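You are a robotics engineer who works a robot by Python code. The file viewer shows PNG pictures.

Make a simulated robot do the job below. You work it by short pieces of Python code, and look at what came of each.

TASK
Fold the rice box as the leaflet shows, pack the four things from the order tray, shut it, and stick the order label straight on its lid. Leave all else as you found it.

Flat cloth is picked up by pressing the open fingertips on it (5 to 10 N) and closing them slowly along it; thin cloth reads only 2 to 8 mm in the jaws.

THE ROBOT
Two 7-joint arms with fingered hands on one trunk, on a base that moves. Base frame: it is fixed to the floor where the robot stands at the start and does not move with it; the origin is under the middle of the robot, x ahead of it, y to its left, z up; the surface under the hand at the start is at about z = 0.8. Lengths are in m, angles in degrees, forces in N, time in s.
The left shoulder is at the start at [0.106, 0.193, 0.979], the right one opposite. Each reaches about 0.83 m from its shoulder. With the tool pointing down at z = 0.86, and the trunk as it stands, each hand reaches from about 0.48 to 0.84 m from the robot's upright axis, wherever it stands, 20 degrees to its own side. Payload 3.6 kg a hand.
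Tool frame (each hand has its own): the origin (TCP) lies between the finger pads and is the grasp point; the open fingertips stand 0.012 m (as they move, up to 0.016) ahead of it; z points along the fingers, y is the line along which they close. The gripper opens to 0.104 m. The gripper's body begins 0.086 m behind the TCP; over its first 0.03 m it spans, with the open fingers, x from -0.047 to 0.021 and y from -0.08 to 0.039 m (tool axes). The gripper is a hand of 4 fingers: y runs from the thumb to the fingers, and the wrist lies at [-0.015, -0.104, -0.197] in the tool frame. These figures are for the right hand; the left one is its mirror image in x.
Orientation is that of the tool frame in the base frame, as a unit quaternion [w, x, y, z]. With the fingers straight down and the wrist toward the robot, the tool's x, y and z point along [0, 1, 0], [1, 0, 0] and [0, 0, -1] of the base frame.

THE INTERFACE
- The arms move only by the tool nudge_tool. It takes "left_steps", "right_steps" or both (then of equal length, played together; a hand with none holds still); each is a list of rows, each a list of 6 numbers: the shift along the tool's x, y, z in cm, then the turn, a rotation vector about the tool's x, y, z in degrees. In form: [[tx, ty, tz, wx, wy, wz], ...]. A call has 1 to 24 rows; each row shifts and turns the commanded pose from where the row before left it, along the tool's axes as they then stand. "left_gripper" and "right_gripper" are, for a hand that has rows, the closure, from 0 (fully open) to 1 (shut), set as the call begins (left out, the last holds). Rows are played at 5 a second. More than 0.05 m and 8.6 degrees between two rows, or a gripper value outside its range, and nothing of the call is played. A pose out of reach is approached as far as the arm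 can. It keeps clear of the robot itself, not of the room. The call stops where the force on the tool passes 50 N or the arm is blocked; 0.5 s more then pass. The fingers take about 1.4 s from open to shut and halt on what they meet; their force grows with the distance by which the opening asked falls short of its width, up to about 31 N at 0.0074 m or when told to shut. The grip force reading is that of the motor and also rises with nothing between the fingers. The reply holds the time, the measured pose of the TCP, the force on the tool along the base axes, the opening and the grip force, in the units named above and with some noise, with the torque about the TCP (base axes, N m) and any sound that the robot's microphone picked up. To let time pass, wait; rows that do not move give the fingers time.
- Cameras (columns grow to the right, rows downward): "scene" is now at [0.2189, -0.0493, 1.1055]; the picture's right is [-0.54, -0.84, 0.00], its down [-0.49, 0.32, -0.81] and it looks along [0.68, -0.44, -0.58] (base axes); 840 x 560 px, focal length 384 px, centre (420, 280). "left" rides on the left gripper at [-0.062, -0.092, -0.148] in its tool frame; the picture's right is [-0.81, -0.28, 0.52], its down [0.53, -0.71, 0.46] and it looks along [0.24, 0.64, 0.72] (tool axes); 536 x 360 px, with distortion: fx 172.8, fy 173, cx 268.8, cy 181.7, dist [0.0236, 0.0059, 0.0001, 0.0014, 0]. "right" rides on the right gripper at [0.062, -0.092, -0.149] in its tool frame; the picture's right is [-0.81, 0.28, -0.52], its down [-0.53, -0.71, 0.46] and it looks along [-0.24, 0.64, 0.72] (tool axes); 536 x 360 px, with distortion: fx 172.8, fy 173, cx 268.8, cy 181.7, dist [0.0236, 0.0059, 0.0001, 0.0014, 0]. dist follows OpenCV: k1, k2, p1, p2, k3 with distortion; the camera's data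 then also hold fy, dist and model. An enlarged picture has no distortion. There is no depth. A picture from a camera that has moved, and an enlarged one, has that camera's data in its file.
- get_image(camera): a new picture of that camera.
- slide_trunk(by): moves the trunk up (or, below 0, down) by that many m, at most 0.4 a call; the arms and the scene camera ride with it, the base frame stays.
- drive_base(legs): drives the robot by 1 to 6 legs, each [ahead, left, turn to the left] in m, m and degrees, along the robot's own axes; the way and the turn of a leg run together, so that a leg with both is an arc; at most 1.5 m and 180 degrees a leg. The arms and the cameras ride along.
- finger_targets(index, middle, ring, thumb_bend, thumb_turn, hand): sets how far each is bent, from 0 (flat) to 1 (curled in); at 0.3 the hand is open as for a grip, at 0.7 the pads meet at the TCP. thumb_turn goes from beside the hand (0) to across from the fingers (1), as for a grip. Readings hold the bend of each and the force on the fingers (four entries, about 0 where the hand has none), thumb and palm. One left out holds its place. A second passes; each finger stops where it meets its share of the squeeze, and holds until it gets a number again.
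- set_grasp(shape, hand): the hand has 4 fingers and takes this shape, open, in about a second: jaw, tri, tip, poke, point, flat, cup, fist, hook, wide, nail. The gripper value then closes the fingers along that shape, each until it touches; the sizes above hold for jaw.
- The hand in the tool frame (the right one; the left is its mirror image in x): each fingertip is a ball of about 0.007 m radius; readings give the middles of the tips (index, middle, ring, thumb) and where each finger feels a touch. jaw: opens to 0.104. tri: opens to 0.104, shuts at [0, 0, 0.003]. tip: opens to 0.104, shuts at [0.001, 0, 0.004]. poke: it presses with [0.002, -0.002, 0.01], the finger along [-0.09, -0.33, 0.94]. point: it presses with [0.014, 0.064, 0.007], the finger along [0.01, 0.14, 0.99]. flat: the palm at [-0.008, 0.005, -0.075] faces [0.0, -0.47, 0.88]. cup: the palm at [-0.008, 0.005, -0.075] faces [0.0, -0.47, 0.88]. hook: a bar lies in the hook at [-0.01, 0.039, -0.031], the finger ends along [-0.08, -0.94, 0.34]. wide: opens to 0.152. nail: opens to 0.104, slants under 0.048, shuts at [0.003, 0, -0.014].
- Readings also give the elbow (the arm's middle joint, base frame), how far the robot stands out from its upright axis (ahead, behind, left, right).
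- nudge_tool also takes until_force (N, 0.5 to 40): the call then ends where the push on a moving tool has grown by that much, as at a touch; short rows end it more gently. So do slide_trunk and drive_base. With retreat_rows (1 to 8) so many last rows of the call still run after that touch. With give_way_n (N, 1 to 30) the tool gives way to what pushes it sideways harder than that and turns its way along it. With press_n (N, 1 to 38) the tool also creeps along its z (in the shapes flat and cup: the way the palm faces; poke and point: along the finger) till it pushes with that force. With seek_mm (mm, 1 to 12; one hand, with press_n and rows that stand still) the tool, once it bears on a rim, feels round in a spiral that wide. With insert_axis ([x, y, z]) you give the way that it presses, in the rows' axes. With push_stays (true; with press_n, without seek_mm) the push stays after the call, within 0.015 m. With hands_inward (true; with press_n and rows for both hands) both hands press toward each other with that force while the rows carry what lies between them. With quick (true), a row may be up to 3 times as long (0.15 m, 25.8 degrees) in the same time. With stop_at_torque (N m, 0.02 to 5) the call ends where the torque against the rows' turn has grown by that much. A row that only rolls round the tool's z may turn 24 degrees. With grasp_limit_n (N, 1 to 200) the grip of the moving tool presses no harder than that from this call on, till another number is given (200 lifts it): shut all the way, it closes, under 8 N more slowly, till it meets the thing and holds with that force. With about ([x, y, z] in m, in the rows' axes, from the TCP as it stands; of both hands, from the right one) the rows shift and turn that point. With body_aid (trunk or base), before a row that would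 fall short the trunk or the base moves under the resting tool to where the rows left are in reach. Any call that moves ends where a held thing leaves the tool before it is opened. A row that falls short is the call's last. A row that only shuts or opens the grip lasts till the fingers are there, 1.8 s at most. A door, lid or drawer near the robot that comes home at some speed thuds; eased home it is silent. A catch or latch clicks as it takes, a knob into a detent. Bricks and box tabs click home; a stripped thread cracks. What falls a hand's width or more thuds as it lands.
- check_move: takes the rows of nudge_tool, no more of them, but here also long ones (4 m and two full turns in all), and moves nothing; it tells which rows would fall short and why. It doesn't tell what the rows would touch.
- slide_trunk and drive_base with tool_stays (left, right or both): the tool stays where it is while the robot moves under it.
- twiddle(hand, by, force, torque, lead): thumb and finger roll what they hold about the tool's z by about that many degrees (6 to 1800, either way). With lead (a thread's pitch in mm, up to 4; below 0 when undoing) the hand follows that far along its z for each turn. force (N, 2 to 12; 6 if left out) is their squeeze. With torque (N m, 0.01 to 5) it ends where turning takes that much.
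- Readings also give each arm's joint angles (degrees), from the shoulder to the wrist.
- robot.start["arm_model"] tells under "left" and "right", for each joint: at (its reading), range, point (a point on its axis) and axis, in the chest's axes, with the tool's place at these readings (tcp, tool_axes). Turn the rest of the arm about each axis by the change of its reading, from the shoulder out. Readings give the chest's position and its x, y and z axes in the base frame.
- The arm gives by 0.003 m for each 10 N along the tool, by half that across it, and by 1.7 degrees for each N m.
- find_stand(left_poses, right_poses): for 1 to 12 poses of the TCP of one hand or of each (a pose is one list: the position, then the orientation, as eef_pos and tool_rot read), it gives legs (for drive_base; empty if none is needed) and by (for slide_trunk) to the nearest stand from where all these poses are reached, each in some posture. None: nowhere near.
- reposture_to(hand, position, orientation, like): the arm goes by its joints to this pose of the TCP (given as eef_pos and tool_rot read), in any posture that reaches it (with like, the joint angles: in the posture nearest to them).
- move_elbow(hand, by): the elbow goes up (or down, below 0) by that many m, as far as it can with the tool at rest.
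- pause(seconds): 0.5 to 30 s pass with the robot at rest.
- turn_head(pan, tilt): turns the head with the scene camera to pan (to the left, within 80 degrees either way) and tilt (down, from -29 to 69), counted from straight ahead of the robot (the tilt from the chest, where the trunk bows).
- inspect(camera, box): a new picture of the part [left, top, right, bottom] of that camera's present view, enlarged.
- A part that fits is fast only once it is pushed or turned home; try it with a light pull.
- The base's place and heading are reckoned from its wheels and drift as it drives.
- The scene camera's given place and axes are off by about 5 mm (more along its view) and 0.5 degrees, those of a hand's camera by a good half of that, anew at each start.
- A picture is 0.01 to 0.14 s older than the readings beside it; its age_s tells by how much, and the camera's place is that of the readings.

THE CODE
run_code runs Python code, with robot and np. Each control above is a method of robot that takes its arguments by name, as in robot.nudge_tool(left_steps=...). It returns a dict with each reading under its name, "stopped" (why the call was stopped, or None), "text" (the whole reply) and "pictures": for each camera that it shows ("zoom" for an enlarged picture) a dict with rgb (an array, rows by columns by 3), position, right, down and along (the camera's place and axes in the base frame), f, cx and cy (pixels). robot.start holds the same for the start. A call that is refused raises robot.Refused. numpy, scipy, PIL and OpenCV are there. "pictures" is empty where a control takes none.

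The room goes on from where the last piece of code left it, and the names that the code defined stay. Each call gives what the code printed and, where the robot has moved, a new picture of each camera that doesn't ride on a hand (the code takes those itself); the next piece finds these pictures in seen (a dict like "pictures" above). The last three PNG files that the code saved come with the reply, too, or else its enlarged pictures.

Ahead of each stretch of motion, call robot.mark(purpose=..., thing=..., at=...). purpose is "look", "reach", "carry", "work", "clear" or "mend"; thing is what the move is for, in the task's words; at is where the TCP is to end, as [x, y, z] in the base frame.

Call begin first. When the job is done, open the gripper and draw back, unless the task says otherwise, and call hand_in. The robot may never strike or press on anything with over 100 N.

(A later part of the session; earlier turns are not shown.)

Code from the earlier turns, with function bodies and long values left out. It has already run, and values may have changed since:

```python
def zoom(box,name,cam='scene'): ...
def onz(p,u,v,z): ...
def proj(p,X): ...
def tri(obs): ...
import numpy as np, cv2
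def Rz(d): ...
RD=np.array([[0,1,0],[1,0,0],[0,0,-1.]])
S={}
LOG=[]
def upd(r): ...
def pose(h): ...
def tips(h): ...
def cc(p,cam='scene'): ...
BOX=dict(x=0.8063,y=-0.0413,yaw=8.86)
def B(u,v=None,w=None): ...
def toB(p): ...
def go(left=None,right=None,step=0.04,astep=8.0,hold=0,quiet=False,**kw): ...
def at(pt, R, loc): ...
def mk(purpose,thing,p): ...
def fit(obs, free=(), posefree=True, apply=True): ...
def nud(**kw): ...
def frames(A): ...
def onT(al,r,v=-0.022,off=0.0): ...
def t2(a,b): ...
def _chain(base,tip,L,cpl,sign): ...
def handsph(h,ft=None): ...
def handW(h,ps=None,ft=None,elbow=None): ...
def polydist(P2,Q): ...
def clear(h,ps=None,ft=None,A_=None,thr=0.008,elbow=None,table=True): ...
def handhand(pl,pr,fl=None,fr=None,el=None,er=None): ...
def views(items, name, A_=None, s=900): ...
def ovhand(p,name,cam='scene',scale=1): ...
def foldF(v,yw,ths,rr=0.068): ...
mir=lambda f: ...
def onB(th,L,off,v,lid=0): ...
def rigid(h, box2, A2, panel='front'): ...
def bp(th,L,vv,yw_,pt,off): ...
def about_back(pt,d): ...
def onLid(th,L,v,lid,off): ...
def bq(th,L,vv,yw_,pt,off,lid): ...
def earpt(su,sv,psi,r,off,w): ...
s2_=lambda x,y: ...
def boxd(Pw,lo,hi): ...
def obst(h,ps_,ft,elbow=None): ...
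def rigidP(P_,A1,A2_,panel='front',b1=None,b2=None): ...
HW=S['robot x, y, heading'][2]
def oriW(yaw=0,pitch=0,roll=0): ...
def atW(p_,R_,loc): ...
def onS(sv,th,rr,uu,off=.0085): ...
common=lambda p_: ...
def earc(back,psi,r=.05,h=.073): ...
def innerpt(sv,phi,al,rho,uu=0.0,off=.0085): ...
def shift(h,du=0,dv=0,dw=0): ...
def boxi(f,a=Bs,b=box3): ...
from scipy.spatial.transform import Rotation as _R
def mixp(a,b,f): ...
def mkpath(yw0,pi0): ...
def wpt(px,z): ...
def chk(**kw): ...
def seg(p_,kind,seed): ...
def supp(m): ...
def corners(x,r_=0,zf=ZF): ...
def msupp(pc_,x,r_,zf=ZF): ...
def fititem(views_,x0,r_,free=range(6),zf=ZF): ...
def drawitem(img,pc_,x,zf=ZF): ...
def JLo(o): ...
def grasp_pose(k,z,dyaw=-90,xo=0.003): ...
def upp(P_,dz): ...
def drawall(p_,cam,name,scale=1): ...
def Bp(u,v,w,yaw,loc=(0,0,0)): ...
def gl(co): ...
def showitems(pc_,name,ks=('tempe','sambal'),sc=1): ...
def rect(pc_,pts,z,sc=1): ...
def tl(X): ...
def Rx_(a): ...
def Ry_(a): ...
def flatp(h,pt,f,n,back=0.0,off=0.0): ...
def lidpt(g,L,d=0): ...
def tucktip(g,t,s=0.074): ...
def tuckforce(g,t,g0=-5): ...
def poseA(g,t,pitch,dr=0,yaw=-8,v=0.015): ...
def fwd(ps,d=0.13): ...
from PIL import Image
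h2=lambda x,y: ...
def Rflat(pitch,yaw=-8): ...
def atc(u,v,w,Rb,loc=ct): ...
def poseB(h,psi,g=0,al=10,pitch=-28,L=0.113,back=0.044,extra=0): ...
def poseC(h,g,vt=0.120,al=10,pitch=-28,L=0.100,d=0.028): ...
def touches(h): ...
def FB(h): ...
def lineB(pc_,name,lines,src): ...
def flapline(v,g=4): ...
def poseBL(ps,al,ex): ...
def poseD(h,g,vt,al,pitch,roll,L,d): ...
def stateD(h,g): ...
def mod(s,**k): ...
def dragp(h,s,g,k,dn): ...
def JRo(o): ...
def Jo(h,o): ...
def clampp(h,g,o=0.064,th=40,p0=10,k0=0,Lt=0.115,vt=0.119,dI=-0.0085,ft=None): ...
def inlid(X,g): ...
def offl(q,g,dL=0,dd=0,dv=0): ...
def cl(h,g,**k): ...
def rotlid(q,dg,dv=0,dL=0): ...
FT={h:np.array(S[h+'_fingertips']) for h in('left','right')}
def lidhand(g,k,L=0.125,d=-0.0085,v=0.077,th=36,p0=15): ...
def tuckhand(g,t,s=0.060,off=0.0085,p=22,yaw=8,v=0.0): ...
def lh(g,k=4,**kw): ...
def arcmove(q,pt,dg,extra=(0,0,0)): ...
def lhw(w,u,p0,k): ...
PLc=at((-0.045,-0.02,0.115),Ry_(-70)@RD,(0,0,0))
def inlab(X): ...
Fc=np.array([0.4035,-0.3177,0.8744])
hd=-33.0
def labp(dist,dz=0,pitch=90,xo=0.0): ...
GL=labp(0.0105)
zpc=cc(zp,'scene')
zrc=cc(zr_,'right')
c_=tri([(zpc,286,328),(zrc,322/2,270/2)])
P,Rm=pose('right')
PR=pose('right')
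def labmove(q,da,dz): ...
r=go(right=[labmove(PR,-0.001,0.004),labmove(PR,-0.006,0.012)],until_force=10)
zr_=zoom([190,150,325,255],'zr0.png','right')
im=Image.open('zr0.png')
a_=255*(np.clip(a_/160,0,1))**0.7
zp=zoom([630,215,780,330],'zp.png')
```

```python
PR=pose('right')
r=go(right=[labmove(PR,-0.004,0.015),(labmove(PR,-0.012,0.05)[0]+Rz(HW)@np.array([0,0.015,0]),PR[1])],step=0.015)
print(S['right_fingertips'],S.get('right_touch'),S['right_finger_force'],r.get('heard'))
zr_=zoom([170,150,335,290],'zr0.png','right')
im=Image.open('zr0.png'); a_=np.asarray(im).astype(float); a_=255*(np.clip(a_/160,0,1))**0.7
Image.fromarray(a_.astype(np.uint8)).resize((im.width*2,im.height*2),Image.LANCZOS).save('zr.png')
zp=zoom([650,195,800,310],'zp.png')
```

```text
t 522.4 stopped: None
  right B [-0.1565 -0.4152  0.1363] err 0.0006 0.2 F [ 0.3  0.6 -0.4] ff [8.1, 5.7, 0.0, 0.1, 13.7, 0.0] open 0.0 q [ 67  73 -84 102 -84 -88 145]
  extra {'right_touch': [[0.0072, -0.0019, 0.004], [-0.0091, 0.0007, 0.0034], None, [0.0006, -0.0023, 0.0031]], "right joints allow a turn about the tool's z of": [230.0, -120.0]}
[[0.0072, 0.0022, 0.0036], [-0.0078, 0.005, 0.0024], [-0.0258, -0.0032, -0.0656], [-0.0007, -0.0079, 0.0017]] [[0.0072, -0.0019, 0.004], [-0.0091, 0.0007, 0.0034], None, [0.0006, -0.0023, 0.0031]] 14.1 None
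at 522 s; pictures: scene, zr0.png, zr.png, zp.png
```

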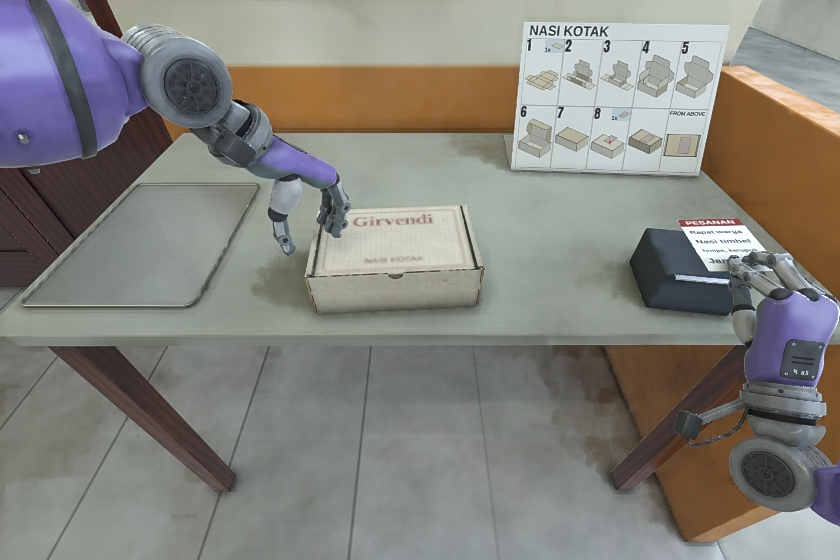

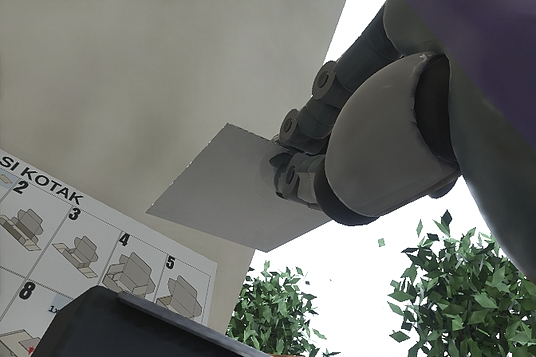

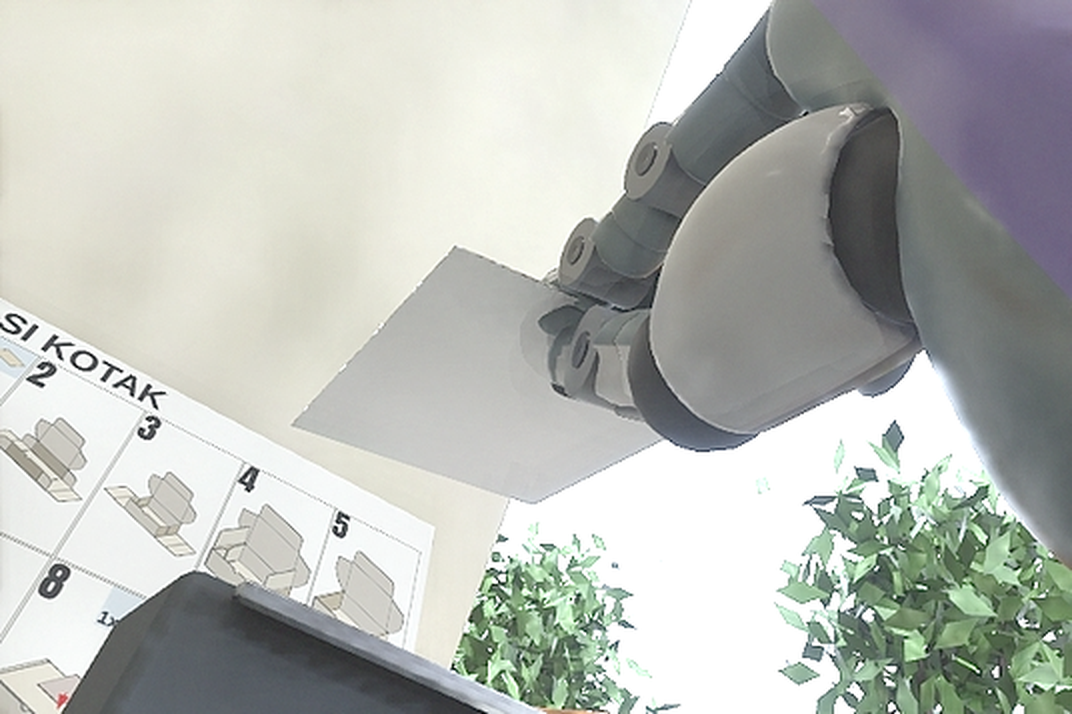

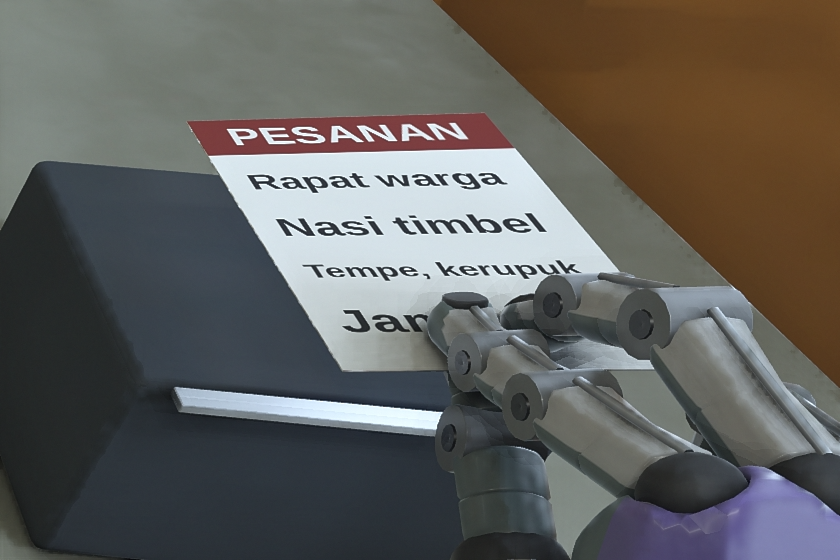

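```python
from scipy.optimize import least_squares
LL,LW=0.114,0.076
LC={'FL':(0,LW/2,0),'FR':(0,-LW/2,0),'BL':(LL,LW/2,0),'BR':(LL,-LW/2,0)}
def fitlabel(obs,x0=None):
    P_,R_=pose('right')
    M0=RD.T@Ry_(90)   # label axes in the tool frame when level
    def mk_(x): return x[:3],M0@_R.from_rotvec(x[3:]).as_matrix()
    def res(x):
        t,M=mk_(x); o=[]
        for pc_,k,q,w in obs:
            X=P_+R_@(t+M@np.array(LC[k])); d=np.linalg.norm(X-np.array(pc_['position']))
            o+=list((np.array(proj(pc_,X))-q)/pc_['f']*d*1000*w)
        return o
    s=least_squares(res,[0,0,-0.008,0,0,0] if x0 is None else x0)
    t,M=mk_(s.x); print('t',np.round(t,4),'rot(roll,pitch,yaw)',np.round(np.degrees(s.x[3:]),1),'res',np.round(s.fun,1)); return t,M
zpc=cc(zp,'scene'); zrc=cc(zr_,'right')
obsL=[(zrc,'FL',h2(455,246),1),(zrc,'BL',h2(290,426),1),(zrc,'BR',h2(537,503),1),(zpc,'BL',(188,122),.5),(zpc,'BR',(486,113),.5),(zpc,'FL',(342,371),.5)]
tL,ML=fitlabel(obsL)
P,Rm=pose('right'); print({k:np.round(P+Rm@(tL+ML@np.array(v)),4) for k,v in LC.items()})
zf=zoom([655,115,710,165],'zf.png')
zg=zoom([585,115,665,165],'zg.png')
za=zoom([280,190,500,330],'za.png')
```

```text
t [ 0.0007 -0.0016 -0.007 ] rot(roll,pitch,yaw) [-9.3  3.  -0.4] res [ 0.8 -0.1  0.9  0.1  0.2  0.1 -1.   0.1 -0.6 -0.4 -1.1  0.1]
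{'FL': array([ 0.4141, -0.2633,  0.9286]), 'FR': array([ 0.3728, -0.3258,  0.9409]), 'BL': array([ 0.5086, -0.3268,  0.9226]), 'BR': array([ 0.4672, -0.3894,  0.9349])}
at 522 s; pictures: zf.png, zg.png, za.png
```

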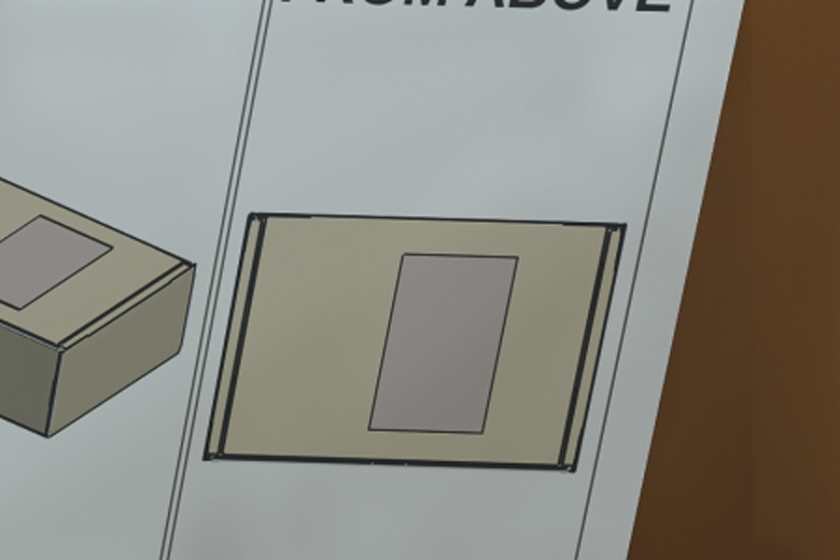

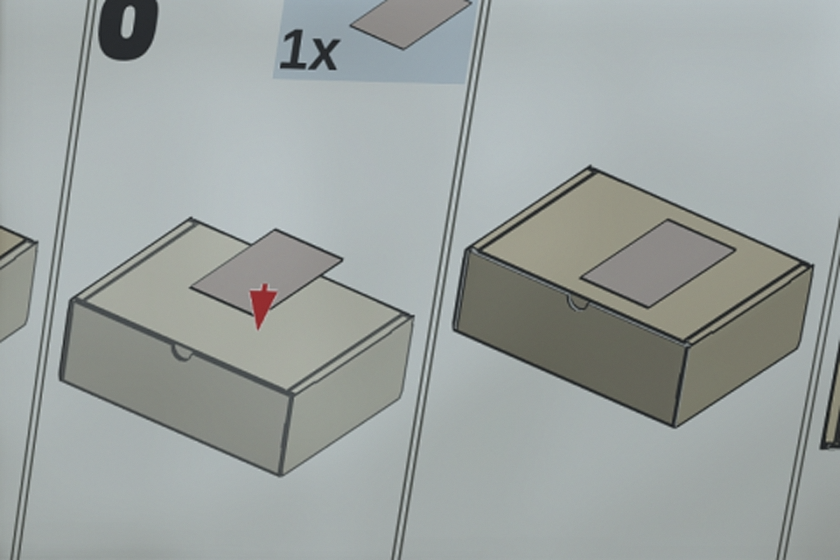

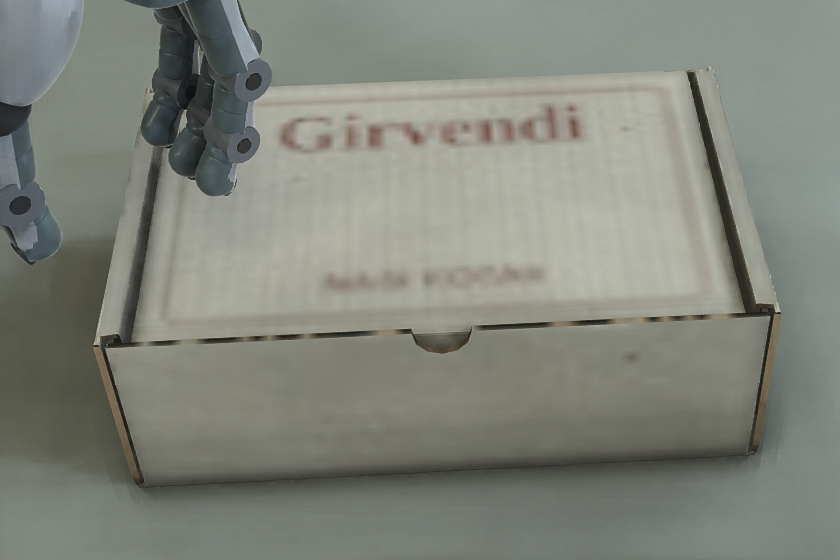

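```python
import cv2
Hm=cv2.getPerspectiveTransform(np.float32([(249,213),(626,224),(575,471),(205,459)]),np.float32([(0.0808,0.1255),(0.0808,-0.1255),(-0.0808,-0.1255),(-0.0808,0.1255)]))
q=cv2.perspectiveTransform(np.float32([[(403,254),(518,257),(483,433),(369,429)]]),Hm)[0]; print(np.round(q,4),q.mean(0))
zac=cc(za,'scene')
obs=[(za,'scene',('sL',-0.0805,0.123,0.0015),(140,485)),(za,'scene',('sR',-0.0805,-0.123,0.0015),(757,453)),
(za,'scene',('sL',-0.0805,0.2015,0.0015),(97,347)),(za,'scene',('sR',-0.0805,-0.2015,0.0015),(778,312)),(za,'scene',('sR',0.0805,-0.2015,0.0015),(710,69))]
fit(obs,free=(),posefree=True)
for nm_,(x,y) in {'frontL':(95,346),'frontR':(781,313),'backR':(713,68),'backL':(148,90),'lid backR':(686,71),'lid frontR':(742,313),'lid frontL':(134,340),'notch':(442,330)}.items(): print(nm_,np.round(toB(onz(zac,x,y,0.881)),4))
UF,VC,WF=0.057,-0.022,0.081
def labelpose(al,dz=0,du=0,dv=0):
    Mb=Rz(BOX['yaw'])@Ry_(al); Rb=Mb@ML.T
    far=B(UF+du,VC+dv,WF+dz)
    return (far-Rb@(tL+ML@np.array([LL,0,0])),Rb)
ftc=np.array(S['right_fingertips']); fto=ftc+np.array([[0,.006,0],[0,.005,0],[0,0,0],[0,-.004,0]])
for al in (10,13,16,19,22):
    q=labelpose(al); print(al,np.round(toB(q[0]),3),clear('right',q,ftc,thr=0.012),'|',clear('right',q,fto,thr=0.012))
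nm,C_,R_=handW('right',(np.zeros(3),np.eye(3)),ftc,None)
print([(a,np.round(b,3).tolist(),round(float(c),3)) for a,b,c in zip(nm,C_,R_) if a.startswith('th')][::2])
```

```text
[[ 0.0574  0.0181]
 [ 0.0576 -0.0586]
 [-0.0577 -0.0586]
 [-0.0574  0.0185]] [-0.     -0.0202]
fit [  0.6925   0.0338 -20.7497] {} res mm [0.9 1.2 1.1 0.4 1.1]
frontL [-0.0818  0.1241  0.081 ]
frontR [-0.0817 -0.124   0.081 ]
backR [ 0.0778 -0.1238  0.081 ]
backL [0.078 0.124 0.081]
lid backR [ 0.0763 -0.1116  0.081 ]
lid frontR [-0.0807 -0.1098  0.081 ]
lid frontL [-0.0797  0.1106  0.081 ]
notch [-0.0821  0.      0.081 ]
10 [-0.048 -0.023  0.101] thumb-front:-10 thumb-lid:-8 thumb-tuck:-8 thumbtip-lid:-6 thumbtip-tuck:-1 thenar-front:5 thumbtip-front:6 ring-front:12 | thumb-front:-10 thumb-lid:-10 thumbtip-lid:-9 thumb-tuck:-8 thumbtip-tuck:-2 thumbtip-front:5 thenar-front:6 ring-front:12
13 [-0.047 -0.023  0.107] thumb-front:-3 thumb-lid:-1 thumb-tuck:-1 thumbtip-lid:-0 thumbtip-tuck:3 thenar-front:7 thumbtip-front:8 | thumb-front:-6 thumb-lid:-5 thumb-tuck:-4 thumbtip-lid:-4 thumbtip-tuck:-0 thumbtip-front:6 thenar-front:7
16 [-0.045 -0.023  0.112] thumb-front:5 thumb-lid:5 thumb-tuck:6 thumbtip-lid:6 thumbtip-tuck:9 thenar-front:10 | thumb-front:1 thumb-lid:2 thumb-tuck:2 thumbtip-lid:3 thumbtip-tuck:5 thumbtip-front:9 thenar-front:10
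19 [-0.044 -0.023  0.118] thumb-lid:12 thumb-front:12 | thumb-lid:8 thumb-front:9 thumb-tuck:9 thumbtip-lid:9 thumbtip-tuck:11
22 [-0.042 -0.023  0.123]  | 
[('thenar', [-0.002, -0.024, -0.091], 0.016), ('thenar', [-0.002, -0.026, -0.074], 0.014), ('thenar', [-0.002, -0.028, -0.057], 0.013), ('thumb', [-0.001, -0.029, -0.048], 0.009), ('thumb', [-0.001, -0.027, -0.039], 0.009), ('thumb', [-0.001, -0.025, -0.029], 0.009), ('thumb', [-0.001, -0.023, -0.02], 0.009), ('thumbtip', [-0.001, -0.022, -0.015], 0.008), ('thumbtip', [-0.001, -0.017, -0.008], 0.008), ('thumbtip', [-0.001, -0.011, -0.002], 0.007)]
at 522 s; pictures: none, as the robot has not moved
```

```python
UF,VC,WF=0.0565,-0.0202,0.0808
AL=19
def pinpose(u,v,w,yaw=-72,p0=-7): return at((u,v,w),Rz(yaw)@Ry_(-p0)@RD,FT['left'][0])
PR=pose('right'); PL=pose('left')
HV=labelpose(AL,0.011)
v1=mixp(PR,HV,0.35); v1=(B(-0.10,-0.28,0.15),v1[1]); v2=mixp(PR,HV,0.85); v2=(B(-0.055,-0.09,0.148),v2[1])
Lh=pinpose(0.04,0.065,0.125)
Lp=[mixp(PL,Lh,0.35),mixp(PL,Lh,0.85),Lh]; Rp=[v1,v2,HV]
for a_,b_ in zip([PR]+Rp[:-1],Rp):
    for f_ in (.33,.66,1):
        q=mixp(a_,b_,f_); cs=np.array([toB(q[0]+q[1]@(tL+ML@np.array(v))) for v in LC.values()])
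        print(np.round(toB(q[0]),3),round(cs[:,2].min(),3),clear('right',q,ftc,thr=0.015),obst('right',q,ftc).replace('label','(gone)'))
PIN=pinpose(UF-0.013,VC,WF+0.013)
print(handhand(Lh,HV,FT['left'],ftc),handhand(PIN,labelpose(AL),FT['left'],ftc),np.round([toB(PIN[0]+PIN[1]@t) for t in FT['left']],3))
chk(left=Lp+[PIN],right=Rp+[labelpose(AL)])
```

```text
[-0.138 -0.371  0.141] 0.124  
[-0.119 -0.326  0.145] 0.126  
[-0.1  -0.28  0.15] 0.127  
[-0.085 -0.217  0.149] 0.123  
[-0.07  -0.155  0.149] 0.119  
[-0.055 -0.09   0.148] 0.114  
[-0.051 -0.067  0.142] 0.107  
[-0.048 -0.045  0.135] 0.099  
[-0.044 -0.021  0.128] 0.092  
index/indextip:92 palm/middle:71 [[ 0.044 -0.02   0.094]
 [ 0.058 -0.014  0.093]
 [ 0.076 -0.01   0.098]
 [ 0.029  0.046  0.103]]
left rows 14 worst [ 0.      0.0002 13.    ] q [ 123   10 -102   31  125  -66  -53] elbowW [0.392  0.2152 1.126 ] right rows 14 worst [ 0.  0. 10.] q [ 76  19 -82  96 -65 -79 108] elbowW [ 0.2966 -0.2679  0.9085] every row is in reach
at 522 s; pictures: scene
```

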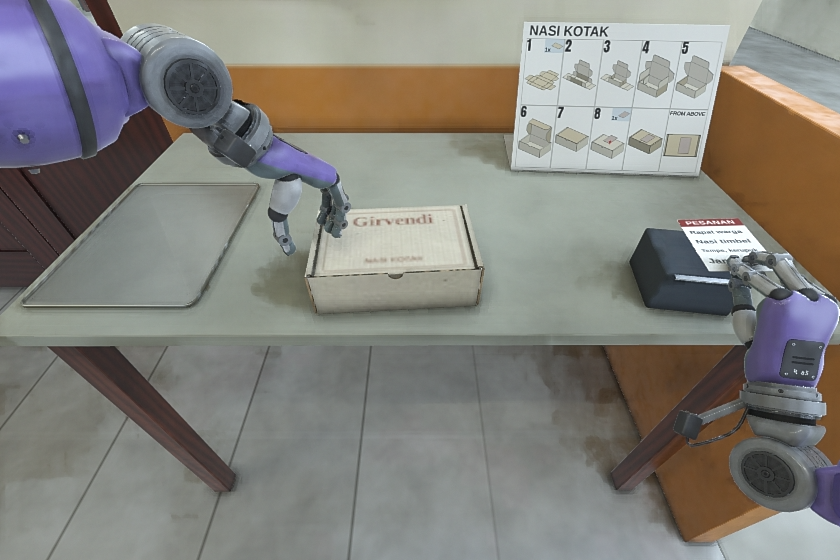

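```python
def pinpose(u,v,w,yaw=-52,p0=-10,k=9): return at((u,v,w),Ry_(-k)@Rz(yaw)@Ry_(-p0)@RD,FT['left'][0])
Lh=pinpose(0.035,0.068,0.125); PIN=pinpose(UF-0.013,VC,WF+0.013)
Lp=[mixp(PL,Lh,0.35),mixp(PL,Lh,0.85),Lh]
print(handhand(Lh,HV,FT['left'],ftc),handhand(PIN,labelpose(AL),FT['left'],ftc),np.round([toB(PIN[0]+PIN[1]@t) for t in FT['left']],3))
chk(left=Lp+[PIN],right=Rp+[labelpose(AL)])
mk('carry',"order label",labelpose(AL))
r=go(left=Lp,right=Rp,step=0.033,hold=1)
print(S['right_fingertips'],S['right_finger_force'])
za=zoom([330,180,480,290],'za.png')
zl=zoom([220,80,430,260],'zl0.png','left'); im=Image.open('zl0.png'); im.resize((im.width*2,im.height*2),Image.LANCZOS).save('zl.png')
zr_=zoom([170,150,335,290],'zr0.png','right'); im=Image.open('zr0.png'); im.resize((im.width*2,im.height*2),Image.LANCZOS).save('zr.png')
im=Image.open('za.png'); im.save('za.png'); Image.open('zl.png').save('zl.png'); Image.open('zr.png').save('zr.png')
```

```text
index/indextip:93 thumb/indextip:51 [[ 0.044 -0.02   0.094]
 [ 0.055 -0.009  0.095]
 [ 0.069  0.     0.102]
 [ 0.005  0.037  0.1  ]]
left rows 14 worst [ 0.  0. 13.] q [ 132   21 -114   66  104  -43   -6] elbowW [0.3774 0.2776 1.1669] right rows 14 worst [ 0.  0. 10.] q [ 76  19 -82  96 -65 -79 108] elbowW [ 0.2966 -0.2679  0.9085] every row is in reach 
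t 525.9 stopped: None
  left B [0.0163 0.0971 0.1313] err 0.0014 0.7 F [-0.1 -0.4 -0.9] ff [0.0, 0.0, 0.0, 0.0, 0.0, 0.0] open 0.0519 q [ 137   34 -114   74  107  -46  -13]
  right B [-0.0439 -0.0213  0.1293] err 0.0010 0.1 F [-0.1 -0.9 -0.5] ff [7.5, 5.4, 0.0, 0.0, 12.8, 0.0] open 0.0 q [ 77  19 -82  98 -64 -79 106]
  extra {'right_touch': [[0.0072, -0.0018, 0.0045], [-0.0104, 0.0004, 0.0024], None, [-0.0004, -0.0011, 0.0026]], "left joints allow a turn about the tool's z of": [50.0, -140.0], "right joints allow a turn about the tool's z of": [130.0, -250.0]}
[[0.008, 0.0015, 0.0035], [-0.0087, 0.0047, 0.0047], [-0.0258, -0.0032, -0.0656], [-0.0008, -0.0062, 0.0022]] 13.5
at 526 s; pictures: scene, za.png, zl.png, zr.png
```

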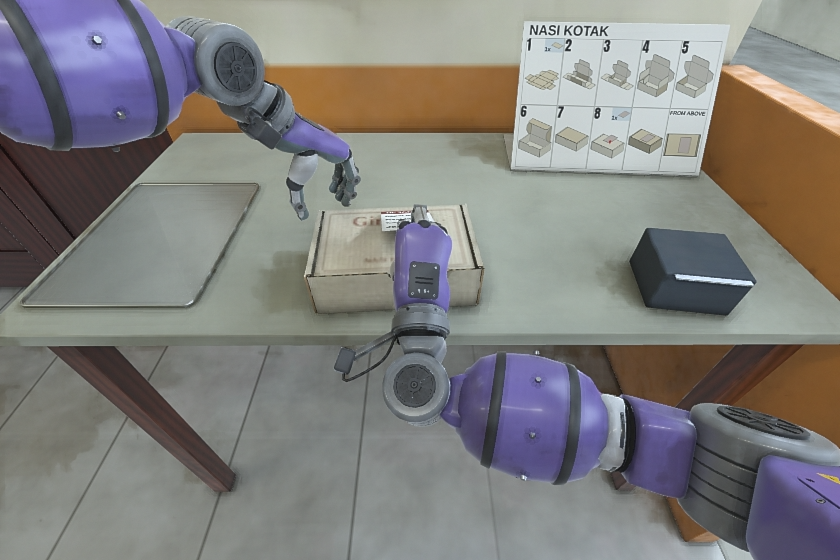

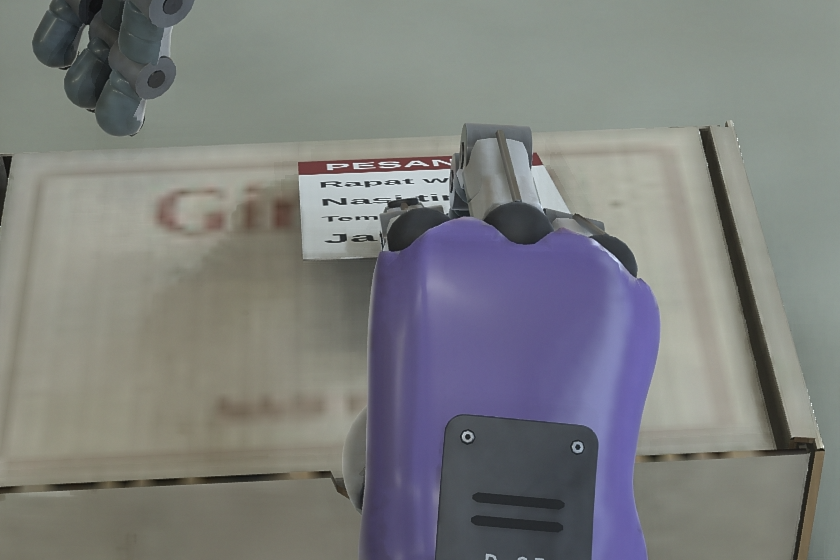

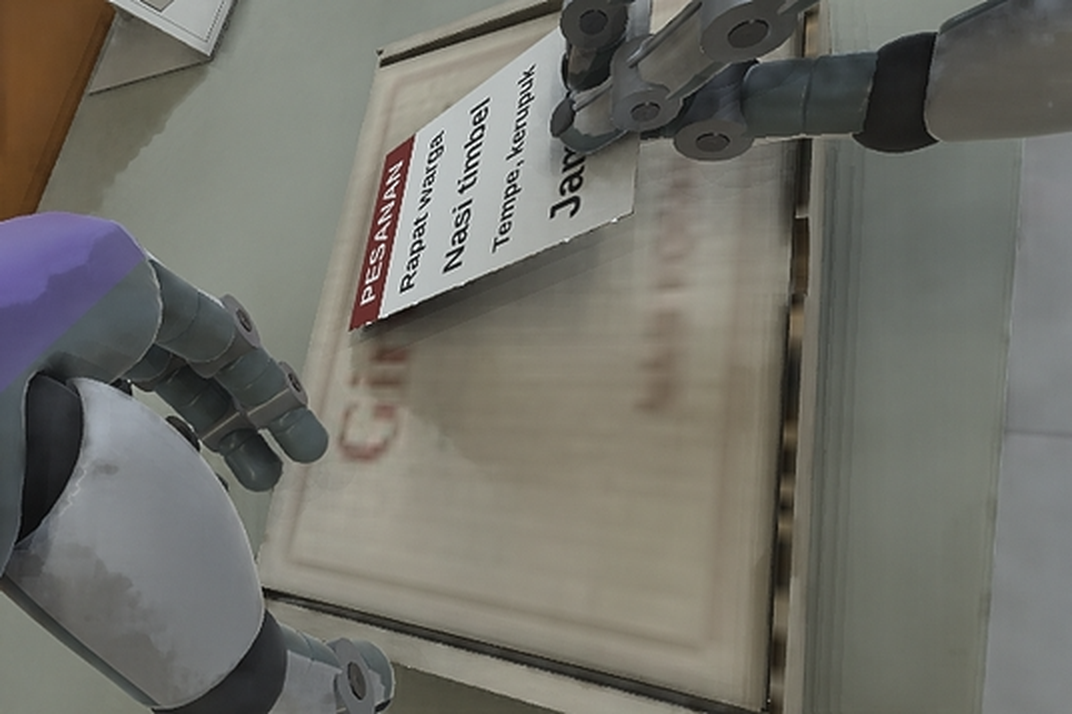

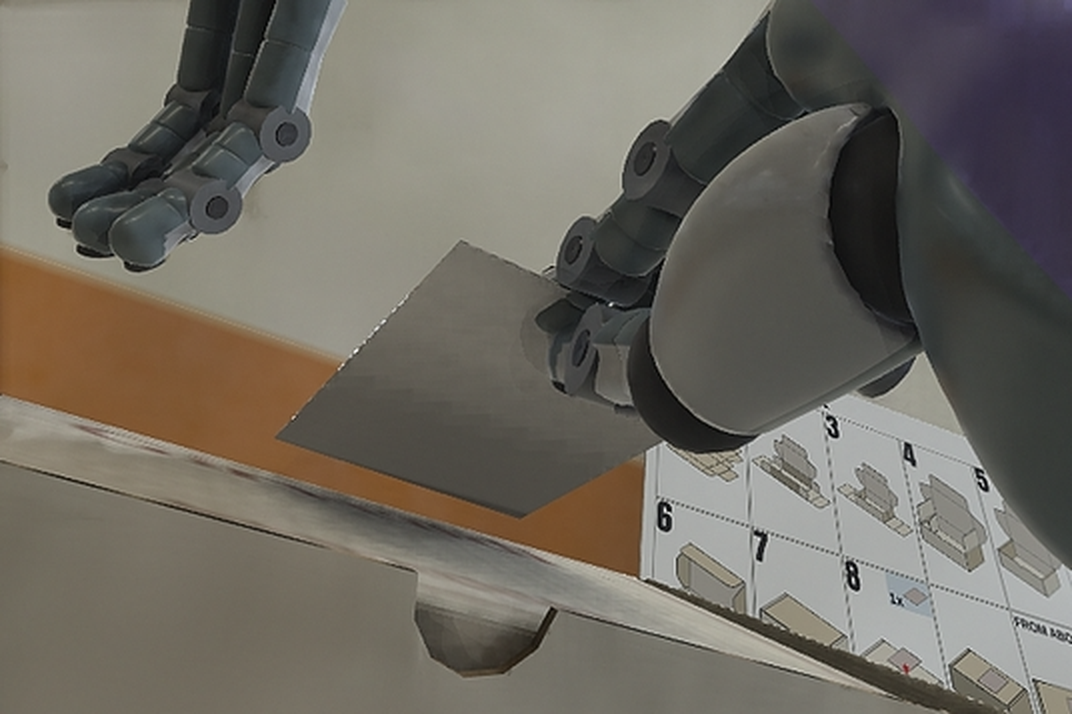

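```python
zac=cc(za,'scene'); zrc=cc(zr_,'right'); zlc=cc(zl,'left')
obsL=[(zrc,'FL',h2(461,240),.7),(zrc,'BL',h2(276,437),.7),(zrc,'BR',h2(520,517),.7),(zac,'BL',(298,162),1),(zac,'FL',(303,259),1),(zlc,'BL',h2(349,331),1),(zlc,'BR',h2(387,153),1),(zlc,'FL',h2(634,214),1)]
tL,ML=fitlabel(obsL)
P,Rm=pose('right'); cs={k:toB(P+Rm@(tL+ML@np.array(v))) for k,v in LC.items()}; print({k:np.round(v,4).tolist() for k,v in cs.items()})
Mb=Rz(-BOX['yaw'])@Rm@ML; print('ypr',np.round(_R.from_matrix(Mb).as_euler('ZYX',degrees=True),2))
for k,a_,b_ in (('BL',h2(349,331),(298,162)),('FL',h2(634,214),(303,259))): print(k,np.round(toB(tri([(zlc,*a_),(zac,*b_)])[0]),4))
for nm_,(x,y) in {'wall backR outer':(377,50),'lid backR':(381,67),'lid backL':(264,588),'lid frontL':(765,705),'front wall top a':(810,190),'front wall top b':(787,640),'lid left edge':(500,652)}.items(): print(nm_,np.round(toB(onz(zlc,x/2,y/2,0.881)),4))
for nm_,(x,y) in {'backR':(733,121),'lid backR':(698,128),'lid backL':(14,155),'frontR':(824,449),'front top l':(10,492),'front top r':(760,457)}.items(): print('scene',nm_,np.round(toB(onz(zac,x,y,0.881)),4))
```

```text
t [-0.0006 -0.0004 -0.0068] rot(roll,pitch,yaw) [-9.1  5.8  1.5] res [-0.2  0.6 -0.6  0.7 -0.   0.5 -0.5 -0.5 -0.9 -0.2  0.1 -0.7 -0.3 -0.3  0.4 -0.7]
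{'FL': [-0.0519, 0.0161, 0.1312], 'FR': [-0.0493, -0.0599, 0.1302], 'BL': [0.0541, 0.0203, 0.0893], 'BR': [0.0567, -0.0556, 0.0883]}
ypr [ 2.29 21.56  0.87]
BL [0.0557 0.02   0.0874]
FL [-0.051   0.0155  0.1299]
wall backR outer [ 0.081  -0.1197  0.081 ]
lid backR [ 0.0763 -0.109   0.081 ]
lid backL [0.0724 0.1149 0.081 ]
lid frontL [-0.0765  0.1128  0.081 ]
front wall top a [-0.0797 -0.016   0.081 ]
front wall top b [-0.0799  0.0983  0.081 ]
lid left edge [-0.0158  0.1159  0.081 ]
scene backR [ 0.0789 -0.1238  0.081 ]
scene lid backR [ 0.0756 -0.1116  0.081 ]
scene lid backL [0.0757 0.1126 0.081 ]
scene frontR [-0.0814 -0.1239  0.081 ]
scene front top l [-0.083   0.0971  0.081 ]
scene front top r [-0.0834 -0.1059  0.081 ]
at 526 s; pictures: none, as the robot has not moved
```

```python
VC=-0.0192; WF=0.0803; AL=20
LP=labelpose(AL)
print(clear('right',LP,ftc,thr=0.012),'|',clear('right',LP,fto,thr=0.012))
PIN=pinpose(UF-0.012,VC,WF+0.0044+0.0074+0.004)
r=go(left=[mixp(pose('left'),upp(PIN,0.016),0.5),upp(PIN,0.012),PIN],right=[labelpose(AL,0.005),labelpose(AL,0.002),LP],step=0.025)
print(np.round([toB(t) for t in tips('left')],4),touches('left'))
za=zoom([330,180,480,290],'za.png')
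zl=zoom([220,100,430,280],'zl0.png','left'); im=Image.open('zl0.png'); im.resize((im.width*2,im.height*2),Image.LANCZOS).save('zl.png')
zr_=zoom([170,150,335,290],'zr0.png','right'); im=Image.open('zr0.png'); im.resize((im.width*2,im.height*2),Image.LANCZOS).save('zr.png')
im=Image.open('za.png'); im.save('za.png'); Image.open('zl.png').save('zl.png'); Image.open('zr.png').save('zr.png')
```

```text
thumb-front:11 thumb-lid:12 | thumb-lid:8 thumb-front:8 thumb-tuck:9 thumbtip-lid:9 thumbtip-tuck:11
t 527.4 stopped: None
  left B [0.0287 0.0083 0.102 ] err 0.0029 0.3 F [ 1.4  0.5 -0.5] ff [0.0, 0.1, 0.0, 0.1, 0.1, 0.0] open 0.0519 q [ 133   20 -115   66  105  -42   -7]
  right B [-0.0443 -0.0159  0.118 ] err 0.0030 0.1 F [-0.  -0.5  0.5] ff [7.2, 5.8, 0.0, 0.0, 12.7, 0.1] open 0.0 q [ 76  17 -83  93 -66 -81 108]
  extra {'right_touch': [[0.0084, -0.0014, 0.0038], [-0.011, 0.0006, 0.0033], None, [-0.0002, -0.0006, 0.0034]], "left joints allow a turn about the tool's z of": [30.0, -110.0], "right joints allow a turn about the tool's z of": [130.0, -230.0]}
[[ 0.0453 -0.0206  0.0947]
 [ 0.0577 -0.0102  0.0966]
 [ 0.0719 -0.0009  0.1037]
 [ 0.0082  0.0357  0.1016]] [None, None, None, None]
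at 527 s; pictures: scene, za.png, zl.png, zr.png
```

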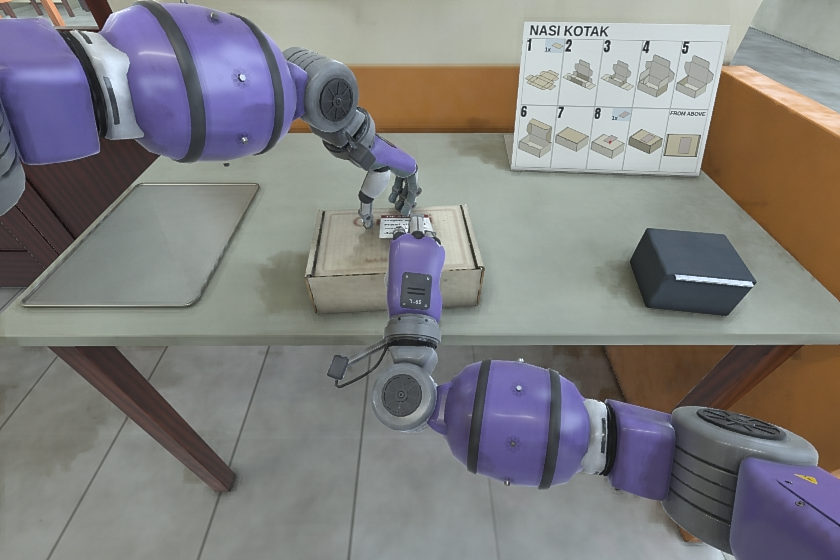

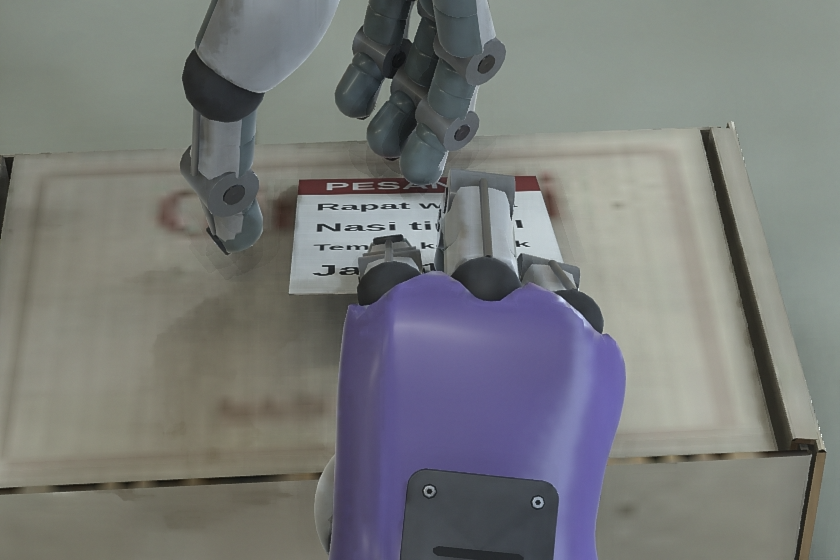

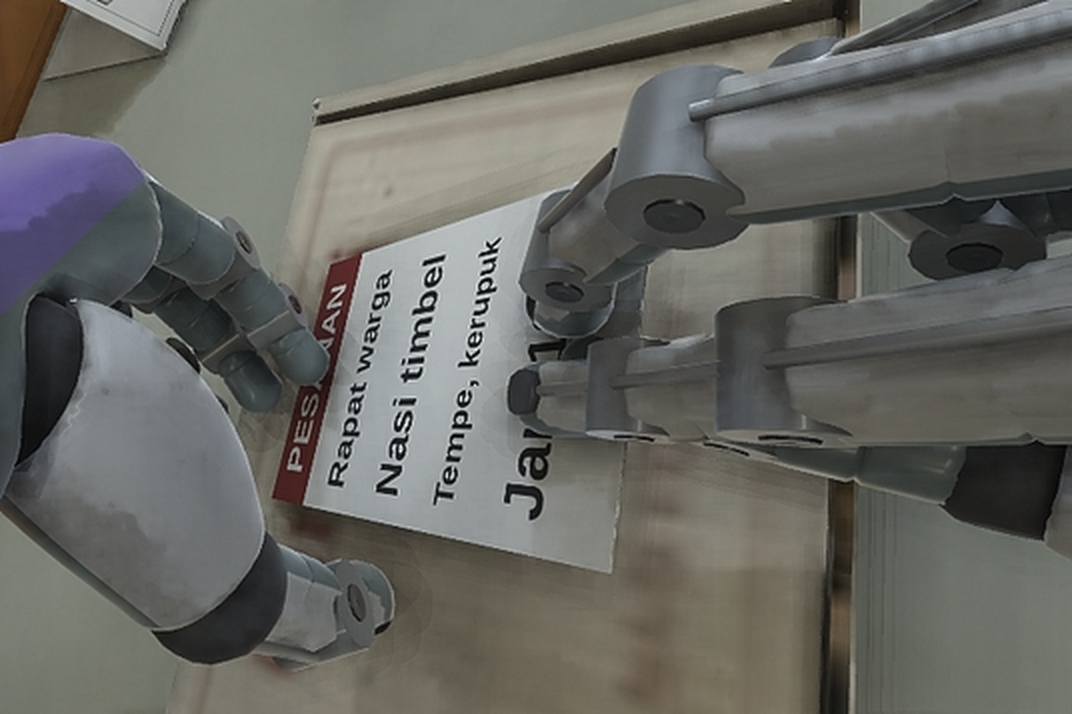

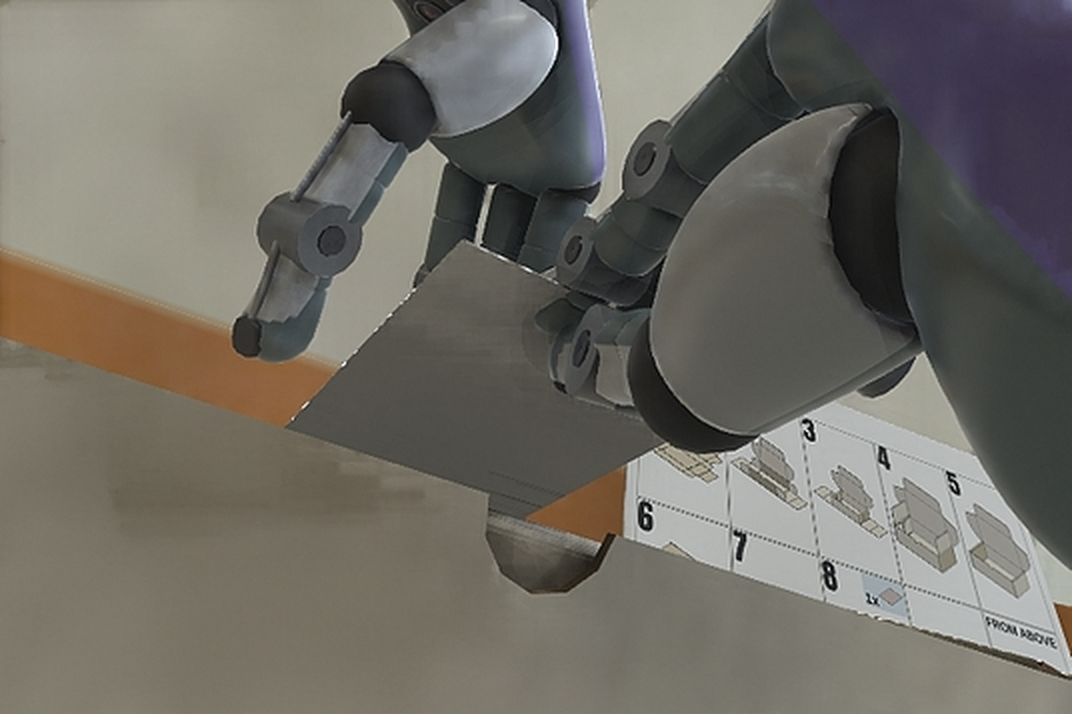

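```python
zac=cc(za,'scene'); zrc=cc(zr_,'right'); zlc=cc(zl,'left')
obsL=[(zrc,'FL',h2(465,239),.5),(zac,'BL',(299,180),1),(zac,'BR',(537,176),1),(zac,'FL',(289,293),1),(zlc,'BL',h2(272,498),1),(zlc,'BR',h2(330,264),1),(zlc,'FL',h2(611,573),1)]
tL,ML=fitlabel(obsL)
P,Rm=pose('right'); cs={k:toB(P+Rm@(tL+ML@np.array(v))) for k,v in LC.items()}; print({k:np.round(v,4).tolist() for k,v in cs.items()})
Mb=Rz(-BOX['yaw'])@Rm@ML; print('ypr',np.round(_R.from_matrix(Mb).as_euler('ZYX',degrees=True),2))
for k,a_,b_ in (('BL',h2(272,498),(299,180)),('BR',h2(330,264),(537,176)),('FL',h2(611,573),(289,293))): print(k,np.round(toB(tri([(zlc,*a_),(zac,*b_)])[0]),4),np.round(toB(onz(zlc,*a_,0.881)),4),np.round(toB(onz(zac,*b_,0.881)),4))
for nm_,(x,y) in {'lid backR':(313,126),'back edge':(279,258),'back edge2':(176,662),'lid R edge':(560,80),'lid R edge2':(700,50),'front':(852,520),'front2':(850,700),'front0':(857,10)}.items(): print(nm_,np.round(toB(onz(zlc,x/2,y/2,0.881)),4))
for nm_,(x,y) in {'lid backR':(700,129),'lid backL':(14,156)}.items(): print('scene',nm_,np.round(toB(onz(zac,x,y,0.881)),4))
```

```text
t [-0.0019 -0.0008 -0.0051] rot(roll,pitch,yaw) [-7.9  5.6  1.4] res [-0.4  1.1  0.  -0.7 -0.8 -0.8 -0.4 -0.6  0.9 -0.3  0.9  0.1  0.2 -0.4]
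{'FL': [-0.0492, 0.0205, 0.119], 'FR': [-0.0498, -0.0554, 0.1174], 'BL': [0.0581, 0.0205, 0.0803], 'BR': [0.0574, -0.0555, 0.0788]}
ypr [-0.03 19.81  1.27]
BL [0.0627 0.0209 0.0762] [0.0585 0.021  0.081 ] [0.0559 0.0205 0.081 ]
BR [ 0.0611 -0.0569  0.0755] [ 0.0567 -0.0546  0.081 ] [ 0.0529 -0.0559  0.081 ]
FL [-0.0487  0.0206  0.1177] [-0.0386  0.0207  0.081 ] [-0.002   0.0233  0.081 ]
lid backR [ 0.0796 -0.1106  0.081 ]
back edge [ 0.0802 -0.0582  0.081 ]
back edge2 [0.0812 0.0735 0.081 ]
lid R edge [-0.0116 -0.1071  0.081 ]
lid R edge2 [-0.0466 -0.1069  0.081 ]
front [-0.0783  0.0025  0.081 ]
front2 [-0.0785  0.0324  0.081 ]
front0 [-0.0775 -0.1085  0.081 ]
scene lid backR [ 0.0757 -0.112   0.081 ]
scene lid backL [0.0758 0.1131 0.081 ]
at 527 s; pictures: none, as the robot has not moved
```

```python
mk('work',"order label",upp(pose('left'),-0.006))
r=nud(left_steps=[[0]*6]*5,press_n=3.5,push_stays=True)
print(touches('left'),FB('left'),np.round(toB(tips('left')[0]),4),FB('right'))
zl=zoom([220,100,430,280],'zl0.png','left'); im=Image.open('zl0.png'); im.resize((im.width*2,im.height*2),Image.LANCZOS).save('zl.png')
PR=pose('right')
for d_ in (0,0.008,0.016,0.03):
    q=shift('right',-d_,0,0.0); print(d_,clear('right',q,ftc+np.array([[0,.009,0],[0,.007,0],[0,0,0],[0,-.006,0]]),thr=0.012))
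```

```text
t 528.8 stopped: None
  left B [0.0297 0.0091 0.0996]  F [0.8 1.  2. ] ff [3.1, 0.1, 0.0, 0.0, 0.0, 0.0] open 0.0517 q [ 132   21 -115   66  105  -42   -7]
  extra {'left_mean force': [0.22, 0.2, 2.36], 'left_still pressing with': 3.5, 'left_touch': [[-0.009, 0.0343, 0.0123], None, None, None], 'right_mean force': [0.04, 0.12, -0.27], 'right_touch': [[0.0091, -0.0015, 0.0042], [-0.011, 0.0007, 0.0029], None, [0.0001, -0.0008, 0.0028]], "left joints allow a turn about the tool's z of": [30.0, -110.0]}
[[0.0448, -0.0215, 0.084], None, None, None] [-0.8 -1.  -2. ] [ 0.0463 -0.0199  0.0925] [-0.2 -0.3  0.7]
0 thumb-lid:6 thumb-front:6 thumb-tuck:7 thumbtip-lid:7 thumbtip-tuck:9 thumbtip-front:12
0.008 thumb-front:5 thumb-tuck:6 thumb-lid:6 thumbtip-tuck:7 thumbtip-lid:7 thumbtip-front:7
0.016 thumb-front:5 thumbtip-front:6 thumb-tuck:8 thumb-lid:8 thumbtip-tuck:9 thumbtip-lid:9
0.03 thumb-front:11 thumbtip-front:11
at 529 s; pictures: scene, zl0.png, zl.png
```

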